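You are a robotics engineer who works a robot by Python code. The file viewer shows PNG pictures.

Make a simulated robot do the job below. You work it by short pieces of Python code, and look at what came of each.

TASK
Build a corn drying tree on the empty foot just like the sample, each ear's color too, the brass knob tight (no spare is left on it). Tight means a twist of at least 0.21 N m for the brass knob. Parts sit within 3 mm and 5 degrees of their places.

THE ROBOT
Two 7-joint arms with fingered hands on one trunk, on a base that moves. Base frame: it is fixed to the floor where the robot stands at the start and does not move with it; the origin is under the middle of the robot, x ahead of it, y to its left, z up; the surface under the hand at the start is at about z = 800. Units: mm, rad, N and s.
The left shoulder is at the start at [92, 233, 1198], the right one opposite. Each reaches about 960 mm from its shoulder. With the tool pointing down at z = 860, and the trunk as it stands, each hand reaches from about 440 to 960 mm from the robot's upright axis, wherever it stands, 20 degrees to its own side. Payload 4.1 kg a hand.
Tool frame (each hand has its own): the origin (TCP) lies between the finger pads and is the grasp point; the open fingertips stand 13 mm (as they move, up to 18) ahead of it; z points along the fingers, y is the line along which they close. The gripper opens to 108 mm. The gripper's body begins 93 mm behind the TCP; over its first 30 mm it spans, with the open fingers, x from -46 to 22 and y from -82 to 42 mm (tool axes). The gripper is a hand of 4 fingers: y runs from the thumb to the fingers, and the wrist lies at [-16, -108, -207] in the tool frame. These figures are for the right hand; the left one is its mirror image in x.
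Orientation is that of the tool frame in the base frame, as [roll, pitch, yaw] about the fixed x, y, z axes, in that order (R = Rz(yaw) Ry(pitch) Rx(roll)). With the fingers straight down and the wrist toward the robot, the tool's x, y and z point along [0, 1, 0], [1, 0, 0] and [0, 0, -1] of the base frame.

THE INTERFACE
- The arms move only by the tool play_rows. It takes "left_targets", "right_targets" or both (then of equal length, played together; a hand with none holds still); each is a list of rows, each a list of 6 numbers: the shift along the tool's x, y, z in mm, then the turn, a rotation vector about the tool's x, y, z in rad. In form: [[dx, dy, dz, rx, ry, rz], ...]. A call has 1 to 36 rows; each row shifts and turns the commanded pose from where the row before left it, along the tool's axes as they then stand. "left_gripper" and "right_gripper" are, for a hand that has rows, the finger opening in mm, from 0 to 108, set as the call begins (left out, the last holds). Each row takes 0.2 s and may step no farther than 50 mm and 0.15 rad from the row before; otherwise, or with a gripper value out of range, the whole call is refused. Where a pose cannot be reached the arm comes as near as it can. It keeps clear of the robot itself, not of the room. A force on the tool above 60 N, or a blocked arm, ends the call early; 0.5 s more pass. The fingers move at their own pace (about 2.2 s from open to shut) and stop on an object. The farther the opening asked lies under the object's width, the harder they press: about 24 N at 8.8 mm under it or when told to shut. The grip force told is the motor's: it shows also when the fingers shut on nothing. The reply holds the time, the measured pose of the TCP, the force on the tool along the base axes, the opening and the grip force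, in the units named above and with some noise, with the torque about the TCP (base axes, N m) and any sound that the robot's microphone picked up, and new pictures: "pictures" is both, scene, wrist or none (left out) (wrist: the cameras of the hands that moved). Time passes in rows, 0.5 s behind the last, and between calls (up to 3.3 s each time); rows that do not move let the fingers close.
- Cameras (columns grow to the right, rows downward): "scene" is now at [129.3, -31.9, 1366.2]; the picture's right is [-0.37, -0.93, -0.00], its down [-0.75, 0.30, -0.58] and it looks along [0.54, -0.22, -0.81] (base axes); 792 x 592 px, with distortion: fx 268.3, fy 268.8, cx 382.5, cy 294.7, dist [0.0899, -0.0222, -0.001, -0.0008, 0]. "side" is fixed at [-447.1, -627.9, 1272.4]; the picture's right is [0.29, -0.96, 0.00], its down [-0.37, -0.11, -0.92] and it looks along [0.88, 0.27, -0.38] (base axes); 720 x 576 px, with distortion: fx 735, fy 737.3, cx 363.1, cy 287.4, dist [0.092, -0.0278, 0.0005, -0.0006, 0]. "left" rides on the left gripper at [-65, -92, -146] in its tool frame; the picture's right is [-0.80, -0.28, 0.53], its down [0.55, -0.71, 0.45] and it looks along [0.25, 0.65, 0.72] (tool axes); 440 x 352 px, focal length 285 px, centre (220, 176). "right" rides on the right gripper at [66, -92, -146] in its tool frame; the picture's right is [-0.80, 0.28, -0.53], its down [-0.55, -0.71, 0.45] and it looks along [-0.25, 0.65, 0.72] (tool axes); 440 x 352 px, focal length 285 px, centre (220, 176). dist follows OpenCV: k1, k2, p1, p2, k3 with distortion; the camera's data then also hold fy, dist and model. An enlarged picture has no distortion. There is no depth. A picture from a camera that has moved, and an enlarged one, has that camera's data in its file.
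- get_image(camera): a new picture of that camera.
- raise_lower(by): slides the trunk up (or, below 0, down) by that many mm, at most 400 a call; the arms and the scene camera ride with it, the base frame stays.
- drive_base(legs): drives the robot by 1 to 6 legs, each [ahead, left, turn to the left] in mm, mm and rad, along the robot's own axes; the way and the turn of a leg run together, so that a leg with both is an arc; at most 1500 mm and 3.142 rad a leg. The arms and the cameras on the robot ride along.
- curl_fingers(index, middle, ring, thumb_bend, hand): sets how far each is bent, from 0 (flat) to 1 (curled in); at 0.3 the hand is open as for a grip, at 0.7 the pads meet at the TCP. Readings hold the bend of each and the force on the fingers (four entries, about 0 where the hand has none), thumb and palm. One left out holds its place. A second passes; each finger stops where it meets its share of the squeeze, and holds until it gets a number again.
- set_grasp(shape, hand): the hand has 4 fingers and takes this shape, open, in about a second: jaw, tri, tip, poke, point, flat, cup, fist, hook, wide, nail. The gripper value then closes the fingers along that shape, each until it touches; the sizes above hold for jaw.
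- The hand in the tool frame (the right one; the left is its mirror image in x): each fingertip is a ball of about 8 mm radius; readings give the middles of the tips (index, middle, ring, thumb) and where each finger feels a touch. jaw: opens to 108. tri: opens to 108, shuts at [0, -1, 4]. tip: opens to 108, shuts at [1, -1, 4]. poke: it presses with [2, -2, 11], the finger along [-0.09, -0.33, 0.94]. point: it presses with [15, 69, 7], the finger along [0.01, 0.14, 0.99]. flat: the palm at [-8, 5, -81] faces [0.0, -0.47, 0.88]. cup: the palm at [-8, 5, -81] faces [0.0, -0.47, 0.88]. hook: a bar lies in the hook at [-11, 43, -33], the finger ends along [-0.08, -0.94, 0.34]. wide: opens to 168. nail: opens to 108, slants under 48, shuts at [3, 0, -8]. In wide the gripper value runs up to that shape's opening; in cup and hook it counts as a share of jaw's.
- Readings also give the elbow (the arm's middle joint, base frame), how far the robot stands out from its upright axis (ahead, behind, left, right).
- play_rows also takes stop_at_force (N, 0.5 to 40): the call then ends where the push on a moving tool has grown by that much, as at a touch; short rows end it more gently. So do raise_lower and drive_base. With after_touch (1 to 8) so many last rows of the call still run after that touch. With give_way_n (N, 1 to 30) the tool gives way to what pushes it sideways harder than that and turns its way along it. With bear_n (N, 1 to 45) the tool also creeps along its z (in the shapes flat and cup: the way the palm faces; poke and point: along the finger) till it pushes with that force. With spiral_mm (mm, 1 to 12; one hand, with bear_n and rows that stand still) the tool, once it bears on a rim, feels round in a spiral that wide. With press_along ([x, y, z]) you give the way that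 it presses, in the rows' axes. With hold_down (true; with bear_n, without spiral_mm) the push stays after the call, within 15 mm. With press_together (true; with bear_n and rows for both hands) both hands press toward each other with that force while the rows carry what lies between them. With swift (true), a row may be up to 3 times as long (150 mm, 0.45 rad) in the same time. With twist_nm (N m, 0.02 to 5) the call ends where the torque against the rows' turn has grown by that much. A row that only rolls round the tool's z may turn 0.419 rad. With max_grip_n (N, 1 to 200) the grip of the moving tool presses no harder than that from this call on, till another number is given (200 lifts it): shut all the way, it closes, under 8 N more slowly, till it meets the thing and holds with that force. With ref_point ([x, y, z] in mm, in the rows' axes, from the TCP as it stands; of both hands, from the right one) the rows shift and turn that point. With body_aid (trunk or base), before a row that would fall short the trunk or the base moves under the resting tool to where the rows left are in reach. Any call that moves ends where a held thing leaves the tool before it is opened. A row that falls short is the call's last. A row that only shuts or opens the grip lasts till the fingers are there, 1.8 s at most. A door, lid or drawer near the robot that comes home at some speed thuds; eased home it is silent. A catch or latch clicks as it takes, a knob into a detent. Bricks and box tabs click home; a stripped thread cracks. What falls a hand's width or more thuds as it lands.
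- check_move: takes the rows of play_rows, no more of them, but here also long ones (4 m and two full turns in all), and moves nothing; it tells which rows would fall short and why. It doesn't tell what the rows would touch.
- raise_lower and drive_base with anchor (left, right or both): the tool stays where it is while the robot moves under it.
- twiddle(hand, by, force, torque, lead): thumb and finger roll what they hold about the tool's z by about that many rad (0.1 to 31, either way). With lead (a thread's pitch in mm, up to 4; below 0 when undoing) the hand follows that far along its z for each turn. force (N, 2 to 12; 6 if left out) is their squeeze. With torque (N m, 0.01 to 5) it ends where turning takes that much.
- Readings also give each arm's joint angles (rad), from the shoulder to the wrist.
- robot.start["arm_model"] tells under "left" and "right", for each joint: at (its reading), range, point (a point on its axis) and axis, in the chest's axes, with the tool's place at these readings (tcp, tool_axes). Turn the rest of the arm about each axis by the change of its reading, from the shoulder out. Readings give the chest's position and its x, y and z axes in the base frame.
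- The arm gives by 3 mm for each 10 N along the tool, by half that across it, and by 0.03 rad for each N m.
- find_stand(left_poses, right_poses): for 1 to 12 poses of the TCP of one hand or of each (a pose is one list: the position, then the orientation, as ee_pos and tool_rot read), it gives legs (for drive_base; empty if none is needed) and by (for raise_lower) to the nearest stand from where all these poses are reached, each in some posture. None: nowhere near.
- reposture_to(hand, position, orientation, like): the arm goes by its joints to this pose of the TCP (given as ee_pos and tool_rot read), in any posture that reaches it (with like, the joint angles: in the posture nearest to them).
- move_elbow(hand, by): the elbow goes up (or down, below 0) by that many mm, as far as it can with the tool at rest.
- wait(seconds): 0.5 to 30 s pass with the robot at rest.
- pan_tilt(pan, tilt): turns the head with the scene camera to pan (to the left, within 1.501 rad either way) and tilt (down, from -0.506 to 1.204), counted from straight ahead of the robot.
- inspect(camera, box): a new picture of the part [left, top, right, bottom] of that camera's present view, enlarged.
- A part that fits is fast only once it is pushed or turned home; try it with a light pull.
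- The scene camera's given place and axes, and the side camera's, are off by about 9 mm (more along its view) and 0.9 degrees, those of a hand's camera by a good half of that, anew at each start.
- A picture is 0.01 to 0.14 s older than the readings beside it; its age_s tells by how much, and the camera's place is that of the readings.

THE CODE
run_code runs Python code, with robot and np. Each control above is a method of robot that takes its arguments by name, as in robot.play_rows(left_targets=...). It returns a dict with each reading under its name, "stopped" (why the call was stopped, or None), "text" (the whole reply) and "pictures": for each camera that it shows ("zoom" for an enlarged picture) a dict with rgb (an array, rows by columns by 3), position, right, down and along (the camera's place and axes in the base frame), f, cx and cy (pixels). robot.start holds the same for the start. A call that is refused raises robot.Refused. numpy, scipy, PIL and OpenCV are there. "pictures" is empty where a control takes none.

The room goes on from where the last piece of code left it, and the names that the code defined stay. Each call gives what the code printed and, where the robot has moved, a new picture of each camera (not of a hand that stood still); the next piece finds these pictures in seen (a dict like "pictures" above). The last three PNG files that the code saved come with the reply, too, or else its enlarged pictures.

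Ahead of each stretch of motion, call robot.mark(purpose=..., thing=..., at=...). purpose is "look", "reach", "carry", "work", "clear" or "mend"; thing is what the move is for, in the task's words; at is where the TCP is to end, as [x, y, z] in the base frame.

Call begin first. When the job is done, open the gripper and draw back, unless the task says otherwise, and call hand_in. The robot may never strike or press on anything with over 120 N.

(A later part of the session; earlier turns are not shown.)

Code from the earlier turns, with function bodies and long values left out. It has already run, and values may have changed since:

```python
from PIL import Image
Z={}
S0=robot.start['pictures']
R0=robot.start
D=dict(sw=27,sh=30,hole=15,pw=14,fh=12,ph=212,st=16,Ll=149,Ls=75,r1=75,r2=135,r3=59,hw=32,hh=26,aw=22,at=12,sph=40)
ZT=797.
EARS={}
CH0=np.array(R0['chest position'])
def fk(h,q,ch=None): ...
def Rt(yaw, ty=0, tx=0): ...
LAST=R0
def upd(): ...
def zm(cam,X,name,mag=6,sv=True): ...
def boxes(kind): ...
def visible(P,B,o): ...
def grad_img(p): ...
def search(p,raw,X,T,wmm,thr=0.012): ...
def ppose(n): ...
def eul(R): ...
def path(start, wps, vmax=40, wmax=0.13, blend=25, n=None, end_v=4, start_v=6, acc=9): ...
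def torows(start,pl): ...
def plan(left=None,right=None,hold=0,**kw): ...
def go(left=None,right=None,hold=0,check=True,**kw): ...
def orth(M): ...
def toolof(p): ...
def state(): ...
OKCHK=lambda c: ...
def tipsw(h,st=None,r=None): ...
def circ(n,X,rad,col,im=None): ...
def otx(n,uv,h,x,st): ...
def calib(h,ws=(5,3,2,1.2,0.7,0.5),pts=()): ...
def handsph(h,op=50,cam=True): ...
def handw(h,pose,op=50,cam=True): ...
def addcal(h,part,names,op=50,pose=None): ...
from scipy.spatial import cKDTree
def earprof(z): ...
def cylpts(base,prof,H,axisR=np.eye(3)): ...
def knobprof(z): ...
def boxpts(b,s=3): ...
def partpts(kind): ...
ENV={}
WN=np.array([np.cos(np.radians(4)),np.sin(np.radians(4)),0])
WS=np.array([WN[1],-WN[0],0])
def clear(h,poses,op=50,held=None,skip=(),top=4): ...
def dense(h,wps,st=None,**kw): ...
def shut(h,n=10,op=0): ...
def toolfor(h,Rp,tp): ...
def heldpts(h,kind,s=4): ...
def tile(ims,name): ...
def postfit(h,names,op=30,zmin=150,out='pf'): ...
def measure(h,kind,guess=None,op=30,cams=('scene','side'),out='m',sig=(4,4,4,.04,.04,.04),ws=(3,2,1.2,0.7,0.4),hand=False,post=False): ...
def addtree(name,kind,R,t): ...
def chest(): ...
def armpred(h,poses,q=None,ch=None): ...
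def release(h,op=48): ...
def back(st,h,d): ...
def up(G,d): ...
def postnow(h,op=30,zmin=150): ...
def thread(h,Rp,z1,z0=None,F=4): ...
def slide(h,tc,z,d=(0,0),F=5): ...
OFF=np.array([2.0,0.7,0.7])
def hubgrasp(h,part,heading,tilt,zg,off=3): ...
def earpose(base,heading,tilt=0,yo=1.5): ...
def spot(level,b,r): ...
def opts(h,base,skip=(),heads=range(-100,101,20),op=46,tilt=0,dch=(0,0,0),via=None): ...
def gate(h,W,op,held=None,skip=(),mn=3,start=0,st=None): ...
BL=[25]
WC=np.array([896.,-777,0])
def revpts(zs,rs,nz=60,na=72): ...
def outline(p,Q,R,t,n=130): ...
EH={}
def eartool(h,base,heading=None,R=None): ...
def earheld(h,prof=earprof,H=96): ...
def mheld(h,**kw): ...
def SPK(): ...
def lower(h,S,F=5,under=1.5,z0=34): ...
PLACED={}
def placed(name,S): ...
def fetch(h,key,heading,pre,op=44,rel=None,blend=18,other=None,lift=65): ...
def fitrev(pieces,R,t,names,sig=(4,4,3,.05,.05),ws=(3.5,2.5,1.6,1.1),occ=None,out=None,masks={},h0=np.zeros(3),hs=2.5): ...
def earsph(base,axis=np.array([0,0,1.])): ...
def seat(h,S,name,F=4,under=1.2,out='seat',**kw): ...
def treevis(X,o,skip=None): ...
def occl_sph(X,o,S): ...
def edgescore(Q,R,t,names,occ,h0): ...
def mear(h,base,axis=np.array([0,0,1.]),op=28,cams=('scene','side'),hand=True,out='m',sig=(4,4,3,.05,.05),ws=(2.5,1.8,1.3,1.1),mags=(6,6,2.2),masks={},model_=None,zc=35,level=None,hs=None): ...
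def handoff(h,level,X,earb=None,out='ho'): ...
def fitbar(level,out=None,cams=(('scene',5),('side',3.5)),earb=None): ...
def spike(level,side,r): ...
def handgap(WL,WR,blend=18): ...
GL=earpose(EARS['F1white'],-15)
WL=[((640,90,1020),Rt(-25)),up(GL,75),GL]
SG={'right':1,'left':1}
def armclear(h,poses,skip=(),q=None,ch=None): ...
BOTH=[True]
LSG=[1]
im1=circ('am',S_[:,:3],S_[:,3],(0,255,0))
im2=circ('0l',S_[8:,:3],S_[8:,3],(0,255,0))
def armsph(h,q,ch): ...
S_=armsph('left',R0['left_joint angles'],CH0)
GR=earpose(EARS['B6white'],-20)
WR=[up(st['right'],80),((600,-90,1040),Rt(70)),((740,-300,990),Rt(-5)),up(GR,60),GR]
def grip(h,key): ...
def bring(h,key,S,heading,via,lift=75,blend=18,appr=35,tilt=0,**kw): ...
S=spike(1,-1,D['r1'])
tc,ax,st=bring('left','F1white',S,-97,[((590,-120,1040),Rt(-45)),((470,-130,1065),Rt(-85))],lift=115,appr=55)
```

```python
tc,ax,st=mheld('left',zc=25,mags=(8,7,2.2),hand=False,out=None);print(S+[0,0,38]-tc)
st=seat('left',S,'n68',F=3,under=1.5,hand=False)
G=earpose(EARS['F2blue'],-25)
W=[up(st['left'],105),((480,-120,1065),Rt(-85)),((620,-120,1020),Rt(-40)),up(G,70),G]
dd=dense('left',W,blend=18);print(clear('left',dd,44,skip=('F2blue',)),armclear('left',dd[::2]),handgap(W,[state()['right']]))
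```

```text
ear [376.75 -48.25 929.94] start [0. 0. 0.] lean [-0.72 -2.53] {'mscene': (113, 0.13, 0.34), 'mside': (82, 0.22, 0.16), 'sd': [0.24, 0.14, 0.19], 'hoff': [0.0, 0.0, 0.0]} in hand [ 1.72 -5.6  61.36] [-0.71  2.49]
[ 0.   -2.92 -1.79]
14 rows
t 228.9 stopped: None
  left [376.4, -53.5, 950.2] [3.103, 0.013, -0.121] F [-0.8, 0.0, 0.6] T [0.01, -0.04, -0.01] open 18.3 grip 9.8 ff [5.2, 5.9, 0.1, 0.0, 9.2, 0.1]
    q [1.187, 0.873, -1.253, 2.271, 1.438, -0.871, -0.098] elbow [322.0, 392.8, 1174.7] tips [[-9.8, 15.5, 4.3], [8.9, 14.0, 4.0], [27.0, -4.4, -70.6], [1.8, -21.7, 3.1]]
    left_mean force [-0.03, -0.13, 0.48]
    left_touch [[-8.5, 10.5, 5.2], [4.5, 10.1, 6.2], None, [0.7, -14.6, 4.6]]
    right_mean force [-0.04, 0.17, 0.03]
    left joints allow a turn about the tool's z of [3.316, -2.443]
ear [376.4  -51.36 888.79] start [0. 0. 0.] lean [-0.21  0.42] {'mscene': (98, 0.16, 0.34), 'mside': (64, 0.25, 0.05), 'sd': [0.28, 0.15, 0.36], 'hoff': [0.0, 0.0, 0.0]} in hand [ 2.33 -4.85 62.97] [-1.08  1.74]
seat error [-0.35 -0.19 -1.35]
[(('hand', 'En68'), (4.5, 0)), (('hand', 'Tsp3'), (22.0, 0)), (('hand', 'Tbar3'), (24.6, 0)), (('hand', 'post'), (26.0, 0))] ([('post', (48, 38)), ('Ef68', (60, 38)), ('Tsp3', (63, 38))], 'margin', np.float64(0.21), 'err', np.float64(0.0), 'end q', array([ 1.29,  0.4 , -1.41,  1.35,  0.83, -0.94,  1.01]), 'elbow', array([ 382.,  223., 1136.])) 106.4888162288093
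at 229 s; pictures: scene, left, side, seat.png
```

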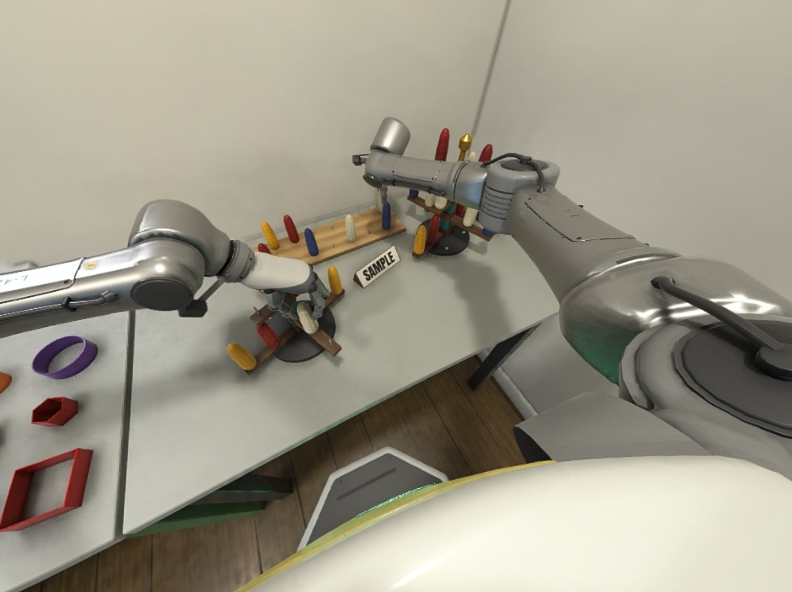

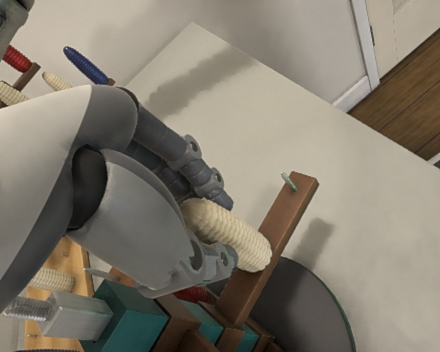

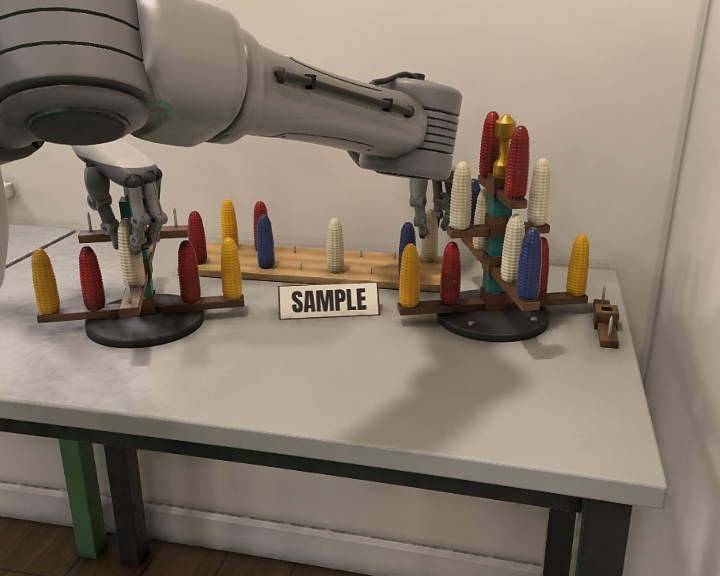

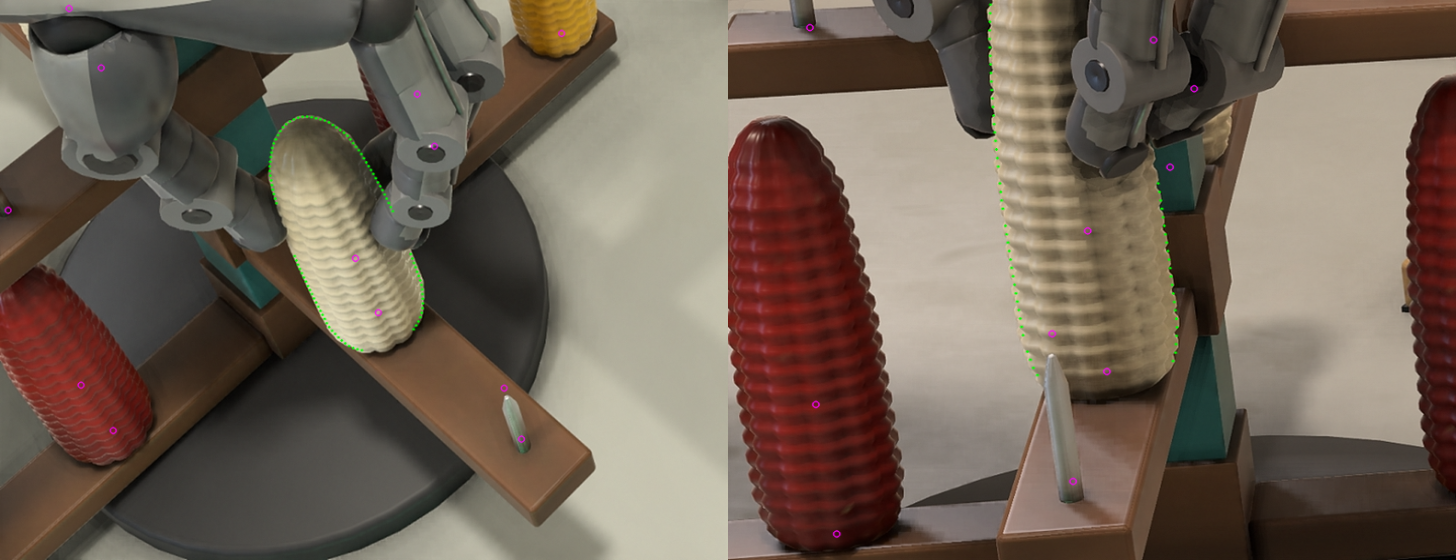

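```python
def fetch(h,key,heading,pre,op=44,rel=None,blend=18,other=None,lift=65,tilt=0):
    G=earpose(EARS[key],heading,tilt);W=list(pre)+[up(G,lift),G];BL[0]=blend
    gate(h,W,op,skip=(key,),mn=1.5)
    if rel:robot.mark(purpose='clear',thing=rel,at=W[0][0].tolist());release(h,op)
    robot.mark(purpose='reach',thing=key[2:]+' ear',at=G[0].tolist())
    r=go(**{h:W,h+'_gripper':op},blend=blend,**(other or {}));assert not r['stopped']
    p,R=state()[h];e=p-G[0];print('reach error',e)
    assert np.abs(e).max()<4
    grip(h,key)
fetch('left','F2blue',-25,W[:3],rel='white ear',lift=70)
fitbar(1);S=spike(1,-1,D['r2']);print(S)
tc,ax,st=bring('left','F2blue',S,-120,[((580,-150,1040),Rt(-55)),((420,-150,1060),Rt(-105))],lift=110,appr=50,hand=False)
fitbar(1,earb=(tc,ax));S=spike(1,-1,D['r2']);print(S)
```

```text
[(('hand', 'En68'), (4.5, 0)), (('hand', 'Tsp3'), (22.0, 0)), (('hand', 'Tbar3'), (24.6, 0)), (('hand', 'post'), (26.0, 0))] ([('post', (48, 38)), ('Ef68', (60, 38)), ('Tsp3', (63, 38))], 'margin', np.float64(0.21), 'err', np.float64(0.0), 'end q', array([ 1.29,  0.4 , -1.41,  1.35,  0.83, -0.94,  1.01]), 'elbow', array([ 382.,  223., 1136.]))
19 rows
t 235.3 stopped: None
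  left [672.4, -115.0, 879.7] [3.138, 0.001, 1.134] F [-0.1, 0.2, 0.5] T [-0.01, 0.01, 0.0] open 43.5 grip 0.0 ff [0.0, 0.0, 0.0, 0.0, 0.0, 0.0]
    q [1.264, 0.387, -1.401, 1.325, 0.798, -0.916, 0.998] elbow [370.7, 223.2, 1136.2] tips [[-10.4, 29.5, 4.8], [9.9, 29.8, 4.1], [26.6, -8.3, -60.1], [2.5, -29.6, 3.6]]
    left joints allow a turn about the tool's z of [1.047, -1.396]
reach error [ 0.95 -1.88  2.78]
t 236.8 stopped: None
  left [672.4, -115.0, 879.7] [3.14, 0.001, 1.134] F [0.4, 0.4, -0.1] T [0.0, 0.0, 0.0] open 19.0 grip 7.4 ff [4.8, 1.5, 0.0, 0.2, 6.6, 0.0]
    q [1.264, 0.387, -1.401, 1.325, 0.798, -0.916, 0.998] elbow [370.7, 223.2, 1136.2] tips [[-10.0, 14.8, 5.6], [10.2, 15.4, 3.8], [26.8, -7.8, -61.5], [1.5, -21.9, 2.5]]
    left_mean force [-0.32, 0.09, 0.08]
    left_touch [[-6.8, 10.6, 4.8], [4.9, 11.6, 4.3], None, [0.7, -14.1, 3.4]]
    right_mean force [-0.06, -0.01, 0.2]
    left joints allow a turn about the tool's z of [1.047, -1.396]
bar 2 [437.2  -19.95 877.45] [ 0.2   1.5  27.15] {'bscene': (263, 0.11), 'bside': (279, 0.08)}
[321.94 -79.1  891.85]
[(('held', 'Tbar2'), (10.0, 85)), (('hand', 'En68'), (31.7, 85)), (('held', 'En68'), (34.3, 75)), (('held', 'table'), (36.8, 0))] ([('post', (50, 0)), ('Ef68', (63, 0)), ('Tsp3', (66, 0))], 'margin', np.float64(0.22), 'err', np.float64(0.0), 'end q', array([ 1.31,  0.77, -1.17,  2.3 ,  1.74, -1.03, -0.38]), 'elbow', array([ 358.,  346., 1206.]))
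21 rows
t 242.2 stopped: None
  left [318.8, -79.9, 994.3] [3.139, 0.005, -0.528] F [-0.1, 0.3, -0.5] T [-0.04, -0.01, 0.0] open 17.8 grip 9.9 ff [7.4, 3.3, 0.1, 0.0, 9.7, 0.1]
    q [1.292, 0.763, -1.185, 2.29, 1.721, -1.028, -0.396] elbow [350.7, 347.2, 1200.3] tips [[-10.0, 14.8, 5.6], [9.0, 13.5, 4.0], [27.4, -5.1, -71.4], [1.5, -21.9, 2.5]]
    left_touch [[-7.0, 9.4, 5.2], [5.1, 9.9, 5.2], None, [0.5, -15.0, 3.7]]
    left joints allow a turn about the tool's z of [3.142, -0.698]
ear [321.17 -75.28 930.28] start [0. 2. 0.] lean [-1.17 -1.78] {'mscene': (106, 0.16, -0.01), 'mside': (85, 0.17, 0.02), 'sd': [0.21, 0.14, 0.19], 'hoff': [0.0, 0.0, 0.0]} in hand [ 1.56 -6.68 65.52] [-0.41  2.28]
to spike [ 0.77 -3.82 -0.42]
bar 2 [437.43 -19.82 877.39] [ 0.21  1.34 27.13] {'bscene': (235, 0.12), 'bside': (278, 0.1)}
[322.11 -78.95 891.44]
at 242 s; pictures: scene, left, side, m.png
```

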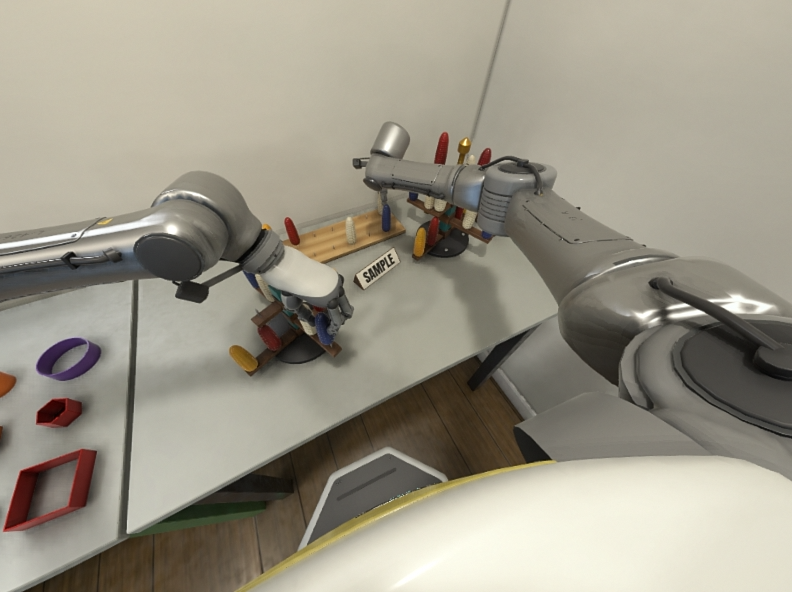

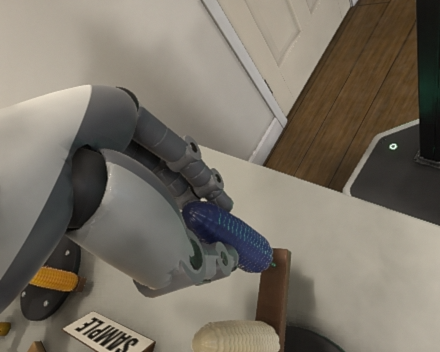

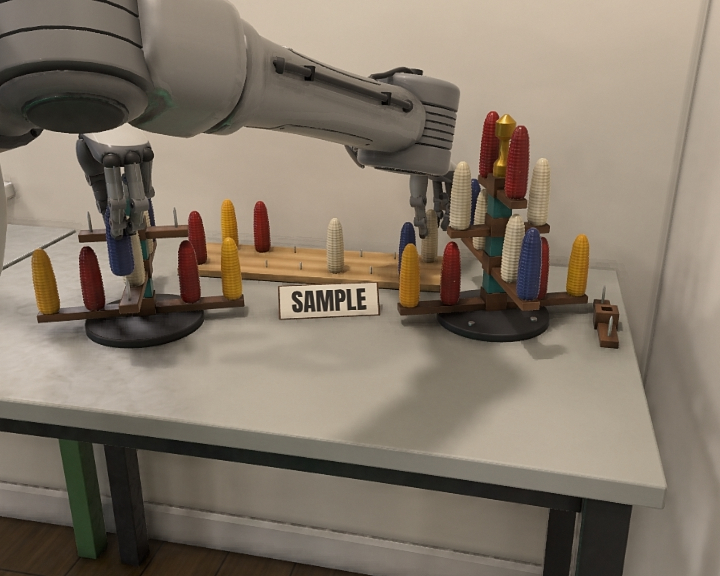

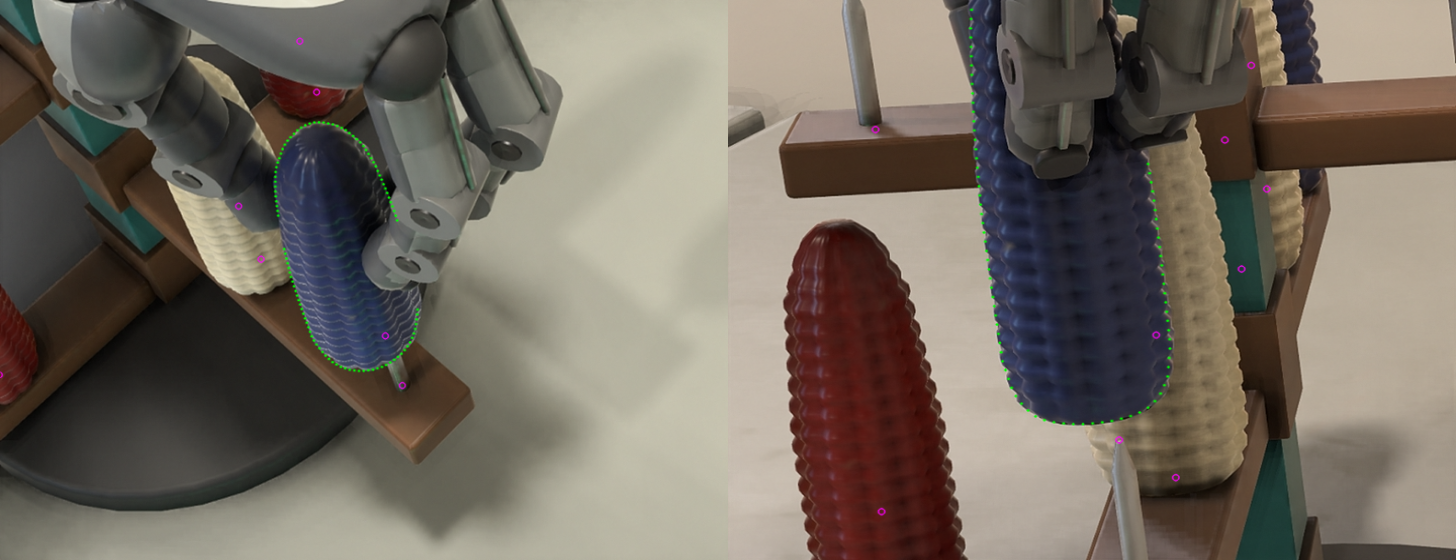

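```python
r=lower('left',S+[0.4,0.2,0],F=3,under=3.5)
tc,ax,st=mheld('left',zc=25,mags=(8,7,2.2),hand=False,out='seat');fitbar(1,earb=(tc,ax));S=spike(1,-1,D['r2']);print(tc-S)
assert np.abs(tc-S).max()<2.5
for nm,s_,rr in[('n130',-1,'r2'),('n68',-1,'r1'),('f68',1,'r1'),('f130',1,'r2')]:placed(nm,spike(1,s_,D[rr]))
fitbar(2)
print('R r58');opts('right',spike(2,-1,D['r3']),(),range(0,61,15),op=44)
print('R l58');opts('right',spike(2,1,D['r3']),(),range(0,61,15),op=44)
```

```text
14 rows
t 245.1 stopped: None
  left [321.7, -82.6, 952.7] [3.107, 0.005, -0.528] F [-1.0, -0.8, -0.1] T [-0.02, 0.01, 0.02] open 17.8 grip 10.3 ff [7.7, 3.5, 0.1, 0.0, 9.6, 0.1]
    q [1.21, 0.742, -1.23, 2.251, 1.655, -0.991, -0.459] elbow [346.3, 351.5, 1169.3] tips [[-10.0, 14.8, 5.6], [9.0, 13.5, 4.0], [27.4, -5.1, -71.4], [1.5, -21.9, 2.5]]
    left_mean force [-0.31, -0.54, 0.27]
    left_touch [[-7.1, 10.4, 5.1], [6.2, 9.7, 5.3], None, [0.0, -14.5, 4.4]]
    right_mean force [0.22, -0.16, 0.3]
    left joints allow a turn about the tool's z of [3.142, -1.745]
ear [322.57 -79.37 887.32] start [ 0.  2. -2.] lean [0.45 0.08] {'mscene': (82, 0.16, 0.09), 'mside': (68, 0.19, -0.01), 'sd': [0.36, 0.2, 0.44], 'hoff': [0.0, 0.0, 0.0]} in hand [ 0.14 -6.85 66.47] [0.12 1.6 ]
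bar 2 [437.57 -19.83 877.01] [ 0.19 -0.05 27.49] {'bscene': (186, 0.09), 'bside': (162, 0.07)}
[ 0.21  0.45 -0.58]
bar 3 [436.95 -19.61 935.  ] [  0.21  -0.28 117.65] {'bscene': (119, 0.29), 'bside': (133, 0.18)}
R r58
   0 Tsp3 28.2 mg 0.18 err 0 [ 1.22  0.66 -1.18  2.3   0.77 -1.82  1.72] [ 361. -422. 1161.]
   15 Tbar3 30.8 mg 0.19 err 0 [ 1.21  0.74 -1.18  2.32  0.77 -1.62  1.47] [ 350. -450. 1166.]
   30 Tsp3 29.3 mg 0.2 err 0 [ 1.19  0.81 -1.16  2.32  0.82 -1.41  1.21] [ 339. -474. 1172.]
   45 Tsp3 21.3 mg 0.22 err 0 [ 1.2   0.86 -1.13  2.29  0.97 -1.23  0.92] [ 331. -490. 1186.]
   60 Tsp3 14.1 mg 0.27 err 0 [ 1.19  0.89 -1.14  2.24  1.11 -1.07  0.59] [ 325. -499. 1187.]
R l58
   0 post 10.2 mg 0.01 err 0 [ 1.31  0.37 -1.24  2.24  0.79 -1.99  1.91] [ 385. -308. 1154.]
   15 post 17.0 mg 0.2 err 0 [ 1.3   0.45 -1.25  2.28  0.76 -1.79  1.67] [ 383. -339. 1160.]
   30 post 21.1 mg 0.22 err 0 [ 1.29  0.53 -1.24  2.3   0.77 -1.59  1.42] [ 379. -367. 1164.]
   45 post 23.2 mg 0.22 err 0 [ 1.27  0.59 -1.22  2.29  0.83 -1.39  1.15] [ 373. -391. 1168.]
   60 Tsp3 21.7 mg 0.25 err 0 [ 1.26  0.63 -1.21  2.26  0.95 -1.21  0.85] [ 368. -408. 1170.]
at 245 s; pictures: scene, left, side, seat.png
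```

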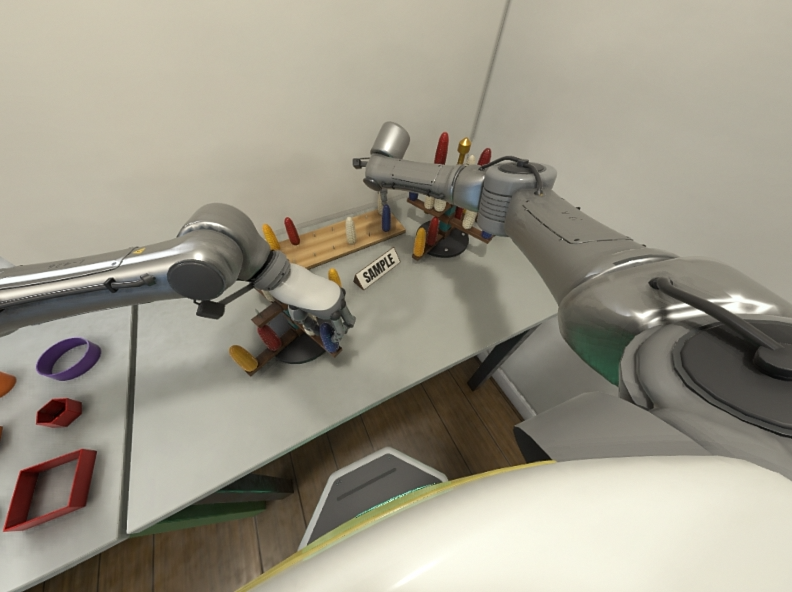

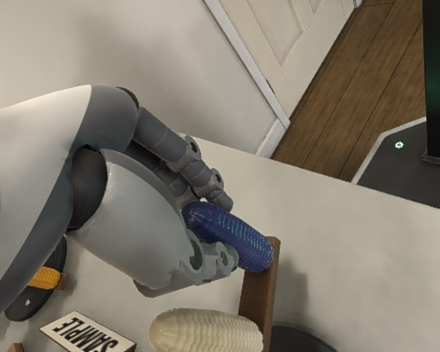

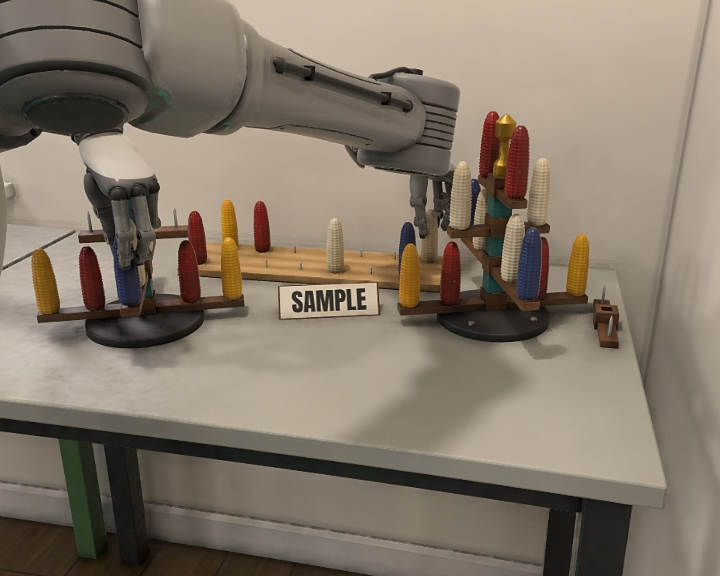

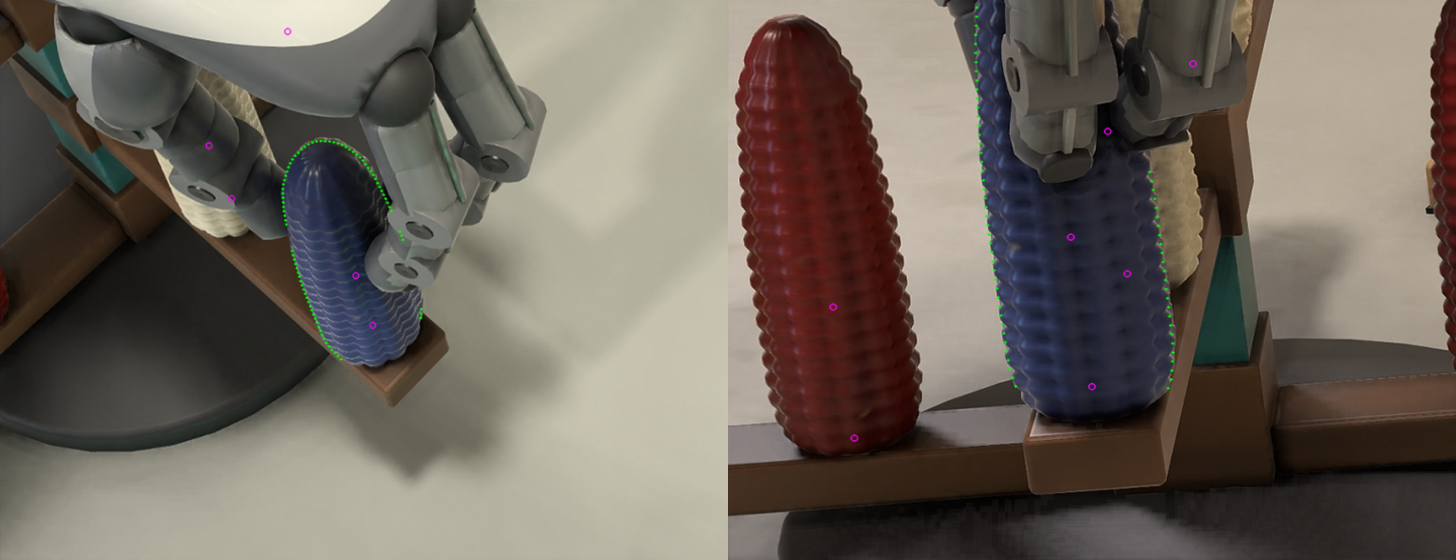

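```python
st=state()
WL=[up(st['left'],85),((400,-10,1090),Rt(-100)),((470,160,1080),Rt(-80)),((500,310,1020),Rt(-60))]
BL[0]=20;gate('left',WL,44)
robot.mark(purpose='clear',thing='blue ear',at=[500,310,1020])
release('left',44)
r=go(left=WL,right=[GR],blend=20)
print(state()['right'][0]-GR[0])
robot.mark(purpose='reach',thing='white ear',at=GR[0].tolist())
grip('right','B6white')
fitbar(2);S=spike(2,1,D['r3']);print(S)
tc,ax,st=bring('right','B6white',S,45,[((700,-260,1040),Rt(0)),((590,-20,1080),Rt(30)),((470,65,1080),Rt(43))],lift=110,appr=28,level=2)
```

```text
[(('hand', 'En130'), (3.7, 0)), (('hand', 'En68'), (14.3, 0)), (('hand', 'Tbar2'), (35.4, 0)), (('hand', 'post'), (42.2, 29))] ([('post', (67, 0)), ('Tsp3', (102, 0)), ('En68', (109, 0))], 'margin', np.float64(0.24), 'err', np.float64(0.0), 'end q', array([ 1.01,  1.54, -1.01,  1.97,  1.94, -0.89, -0.49]), 'elbow', array([ 146.,  543., 1273.]))
18 rows
t 251.5 stopped: None
  left [500.0, 312.0, 1017.2] [3.138, 0.009, 0.531] F [-0.3, 0.9, 0.4] T [-0.01, 0.01, -0.01] open 42.4 grip 0.1 ff [0.1, 0.0, 0.0, 0.0, 0.1, 0.0]
    q [0.991, 1.532, -0.995, 1.963, 1.941, -0.881, -0.492] elbow [139.0, 543.5, 1272.7] tips [[-10.3, 29.1, 5.4], [8.8, 30.9, 4.3], [27.2, -7.3, -59.7], [2.8, -30.2, 2.9]]
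  right [780.1, -380.5, 876.8] [3.14, -0.001, 1.217] F [-0.2, 0.4, -0.5] T [0.01, 0.03, 0.01] open 43.1 grip 0.0 ff [0.1, 0.0, 0.0, 0.1, 0.1, 0.0]
    q [1.115, 0.686, -1.192, 0.995, 0.789, -0.972, 1.105] elbow [338.7, -443.3, 1127.6] tips [[8.8, 28.8, 6.0], [-9.9, 28.7, 4.1], [-27.0, -8.2, -59.9], [-3.9, -30.0, 3.0]]
    left joints allow a turn about the tool's z of [2.793, -2.967]
    right joints allow a turn about the tool's z of [0.698, -0.698]
[ 0.67  1.59 -0.29]
t 253.2 stopped: None
  right [780.4, -380.4, 876.6] [3.14, -0.001, 1.217] F [0.4, -0.2, -0.4] T [-0.02, 0.01, -0.01] open 18.9 grip 9.8 ff [4.1, 4.0, 0.0, 0.1, 8.0, 0.0]
    q [1.115, 0.684, -1.192, 0.991, 0.789, -0.97, 1.105] elbow [338.7, -443.3, 1127.6] tips [[9.2, 14.2, 5.0], [-10.0, 15.8, 3.9], [-26.9, -7.2, -64.6], [-0.7, -21.4, 3.0]]
    left_mean force [-0.12, 0.15, -0.16]
    right_mean force [0.17, 0.03, 0.21]
    right_touch [[5.7, 11.4, 4.4], [-7.2, 10.2, 5.1], None, [-0.5, -15.2, 2.3]]
    right joints allow a turn about the tool's z of [0.698, -0.698]
bar 3 [437.14 -19.46 934.88] [ -0.58  -0.16 117.44] {'bscene': (291, 0.15), 'bside': (233, 0.15)}
[410.43  31.74 946.04]
[(('held', 'Tbar3'), (10.5, 93)), (('held', 'Tsp3'), (31.0, 93)), (('hand', 'back'), (33.6, 0)), (('hand', 'F6blue'), (34.2, 0))] ([('sample', (50, 0)), ('F6blue', (106, 0)), ('back', (126, 5))], 'margin', np.float64(0.21), 'err', np.float64(0.0), 'end q', array([ 1.33,  0.6 , -1.18,  2.3 ,  0.91, -1.41,  1.16]), 'elbow', array([ 378., -388., 1193.]))
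23 rows
t 258.3 stopped: None
  right [404.6, 32.2, 1049.4] [3.139, -0.004, 2.36] F [0.1, -0.6, -1.1] T [0.04, 0.0, 0.02] open 18.2 grip 9.7 ff [4.9, 4.4, 0.0, 0.0, 8.9, 0.0]
    q [1.311, 0.604, -1.18, 2.311, 0.885, -1.41, 1.159] elbow [373.7, -391.6, 1185.1] tips [[9.6, 15.6, 3.7], [-10.6, 16.1, 4.1], [-28.0, -4.0, -71.0], [-0.9, -19.9, 2.9]]
    right_touch [[6.1, 11.3, 5.3], [-8.4, 10.8, 4.7], None, [0.1, -13.6, 3.0]]
    right joints allow a turn about the tool's z of [1.745, -4.014]
hand cam offset [-2.08  0.29  0.05] 665 604
ear [407.31  32.83 986.42] start [0. 2. 2.] lean [-0.85 -1.24] {'mscene': (61, 0.21, 0.07), 'mside': (87, 0.17, -0.01), 'mh': (76, 0.13, 0.25), 'sd': [0.24, 0.15, 0.21], 'hoff': [-2.1, 0.7, 0.2]} in hand [-1.76  1.95 61.42] [-0.02 -1.33]
to spike [ 3.12 -1.08 -2.38]
at 258 s; pictures: scene, right, left, side, ho.png, m.png
```

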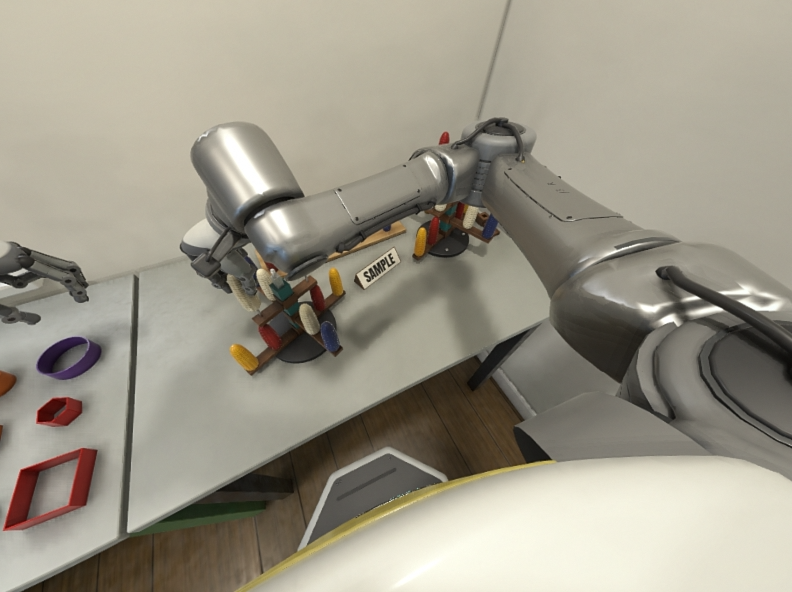

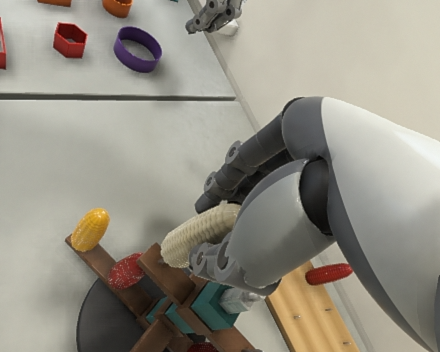

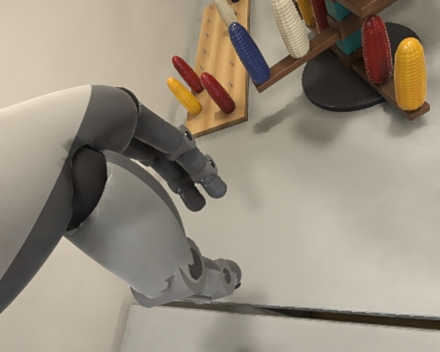

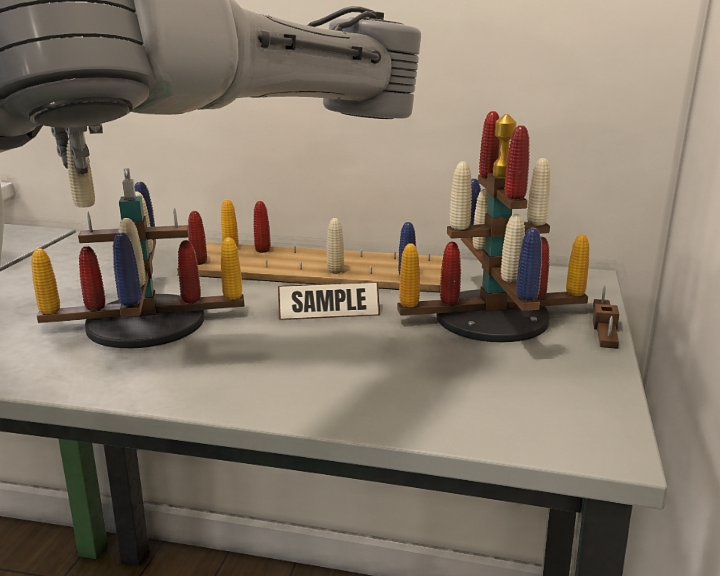

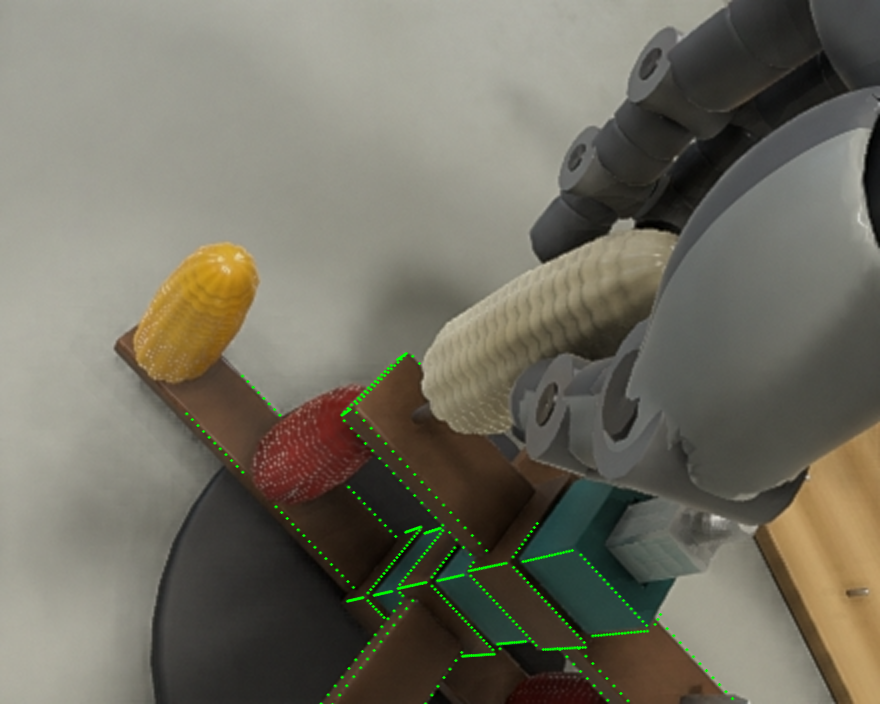

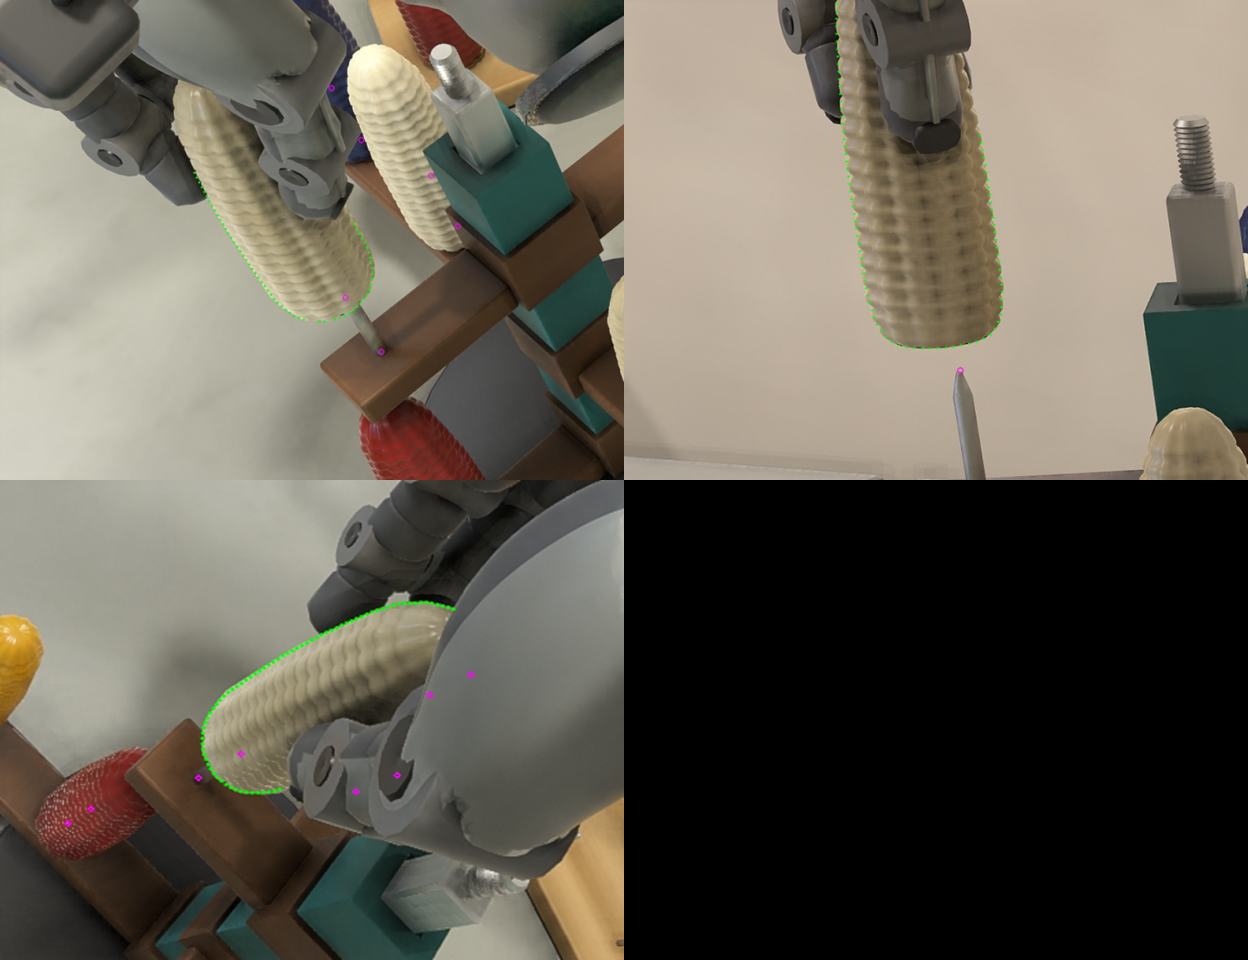

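```python
placed('n130',PLACED['n130'])
st=seat('right',S,'l58',F=3,under=1.2,level=2,out=None)
fetch('right','F4white',12,[up(st['right'],65),((500,20,1075),Rt(38)),((650,-170,1010),Rt(18))],rel='white ear')
fitbar(2);S=spike(2,-1,D['r3']);print(S)
tc,ax,st=bring('right','F4white',S,25,[((600,-180,1040),Rt(17)),((500,-110,1085),Rt(23))],lift=95,appr=28,level=2)
```

```text
14 rows
t 261.6 stopped: None
  right [410.2, 32.5, 1006.6] [-3.124, 0.004, 2.359] F [-0.5, 0.3, 0.3] T [-0.05, 0.01, 0.05] open 18.2 grip 9.7 ff [5.4, 4.4, 0.0, 0.0, 9.2, 0.0]
    q [1.253, 0.579, -1.243, 2.269, 0.805, -1.386, 1.134] elbow [365.0, -389.9, 1160.8] tips [[9.6, 15.6, 3.7], [-10.6, 16.1, 4.1], [-28.0, -4.0, -71.0], [-0.9, -19.9, 2.9]]
    left_mean force [-0.14, 0.31, 0.14]
    right_mean force [-0.2, 0.06, 0.71]
    right_touch [[7.0, 11.1, 4.7], [-7.8, 11.0, 5.2], None, [0.1, -13.9, 3.7]]
    right joints allow a turn about the tool's z of [1.745, -4.014]
hand cam offset [-1.14  0.86 -0.47] 735 668
ear [412.18  31.74 945.33] start [0. 0. 0.] lean [-0.33  0.45] {'mscene': (42, 0.17, 0.34), 'mside': (69, 0.17, 0.0), 'mh': (77, 0.14, 0.27), 'sd': [0.32, 0.18, 0.59], 'hoff': [-1.4, 0.8, -0.5]} in hand [-1.75  1.45 61.38] [ 0.27 -0.87]
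seat error [ 1.75 -0.01 -0.72]
[(('hand', 'El58'), (6.7, 0)), (('hand', 'post'), (27.1, 0)), (('hand', 'Tsp3'), (30.5, 0)), (('hand', 'Tbar3'), (34.0, 0))] ([('sample', (83, 35)), ('F4white', (121, 35)), ('El58', (124, 0))], 'margin', np.float64(0.23), 'err', np.float64(0.0), 'end q', array([ 1.02,  0.79, -1.17,  1.54,  0.77, -0.96,  0.9 ]), 'elbow', array([ 313., -484., 1112.]))
18 rows
t 267.6 stopped: None
  right [683.3, -237.2, 877.7] [-3.133, 0.002, 1.782] F [-0.8, -0.5, -0.6] T [0.0, 0.04, -0.02] open 44.0 grip 0.0 ff [0.0, 0.0, 0.0, 0.1, 0.0, 0.1]
    q [1.026, 0.796, -1.176, 1.545, 0.773, -0.969, 0.906] elbow [307.9, -486.8, 1115.5] tips [[8.6, 30.3, 5.1], [-8.9, 29.9, 4.1], [-27.1, -7.9, -60.2], [-2.5, -29.4, 3.5]]
    right joints allow a turn about the tool's z of [1.92, -1.396]
reach error [-1.19 -0.76 -0.28]
t 269.1 stopped: None
  right [683.9, -237.5, 878.3] [-3.135, 0.004, 1.782] F [-0.6, 0.1, 0.5] T [0.02, 0.03, -0.02] open 19.2 grip 7.7 ff [3.2, 1.9, 0.1, 0.1, 5.3, 0.0]
    q [1.026, 0.796, -1.176, 1.543, 0.775, -0.967, 0.904] elbow [307.2, -485.2, 1119.9] tips [[10.7, 15.7, 5.3], [-10.1, 14.0, 3.4], [-26.8, -8.1, -61.4], [-1.3, -21.3, 2.7]]
    left_mean force [-0.3, -0.08, -0.14]
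    right_mean force [0.04, -0.03, 0.18]
    right_touch [[6.1, 11.1, 5.3], [-7.5, 10.1, 4.6], None, [-0.5, -14.1, 3.9]]
    right joints allow a turn about the tool's z of [1.92, -1.396]
bar 3 [437.61 -19.99 935.26] [ -0.9    1.34 117.19] {'bscene': (275, 0.17), 'bside': (216, 0.14)}
[463.74 -71.23 947.6 ]
[(('held', 'Tbar3'), (10.7, 50)), (('held', 'Tsp3'), (29.7, 50)), (('held', 'post'), (36.6, 50)), (('held', 'table'), (36.8, 0))] ([('sample', (82, 0)), ('Er130', (140, 0)), ('F6blue', (153, 0))], 'margin', np.float64(0.19), 'err', np.float64(0.0), 'end q', array([ 1.26,  0.81, -1.13,  2.33,  0.89, -1.49,  1.3 ]), 'elbow', array([ 345., -466., 1193.]))
14 rows
t 272.6 stopped: None
  right [462.2, -69.1, 1050.6] [-3.138, 0.0, 2.004] F [-0.3, -0.6, -0.6] T [0.0, 0.01, -0.02] open 18.1 grip 10.2 ff [5.6, 4.7, 0.0, 0.1, 9.8, 0.0]
    q [1.232, 0.803, -1.138, 2.334, 0.85, -1.494, 1.304] elbow [338.7, -468.6, 1192.3] tips [[10.0, 15.3, 4.2], [-8.6, 13.9, 4.4], [-27.9, -3.4, -71.0], [-1.4, -19.9, 3.3]]
    right_touch [[7.0, 11.2, 5.1], [-5.6, 10.0, 4.7], None, [0.3, -14.1, 3.1]]
    right joints allow a turn about the tool's z of [1.571, -4.189]
hand cam offset [-0.97  1.16  1.04] 804 516
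ear [462.66 -69.3  986.94] start [-2.  0.  0.] lean [-0.31 -0.51] {'mscene': (85, 0.19, 0.24), 'mside': (98, 0.2, 0.19), 'mh': (87, 0.15, 0.19), 'sd': [0.22, 0.12, 0.19], 'hoff': [-1.1, 0.9, 1.1]} in hand [ 1.23  0.69 64.45] [-0.32 -0.56]
to spike [ 1.08 -1.93 -1.34]
at 273 s; pictures: scene, right, side, ho.png, m.png
```

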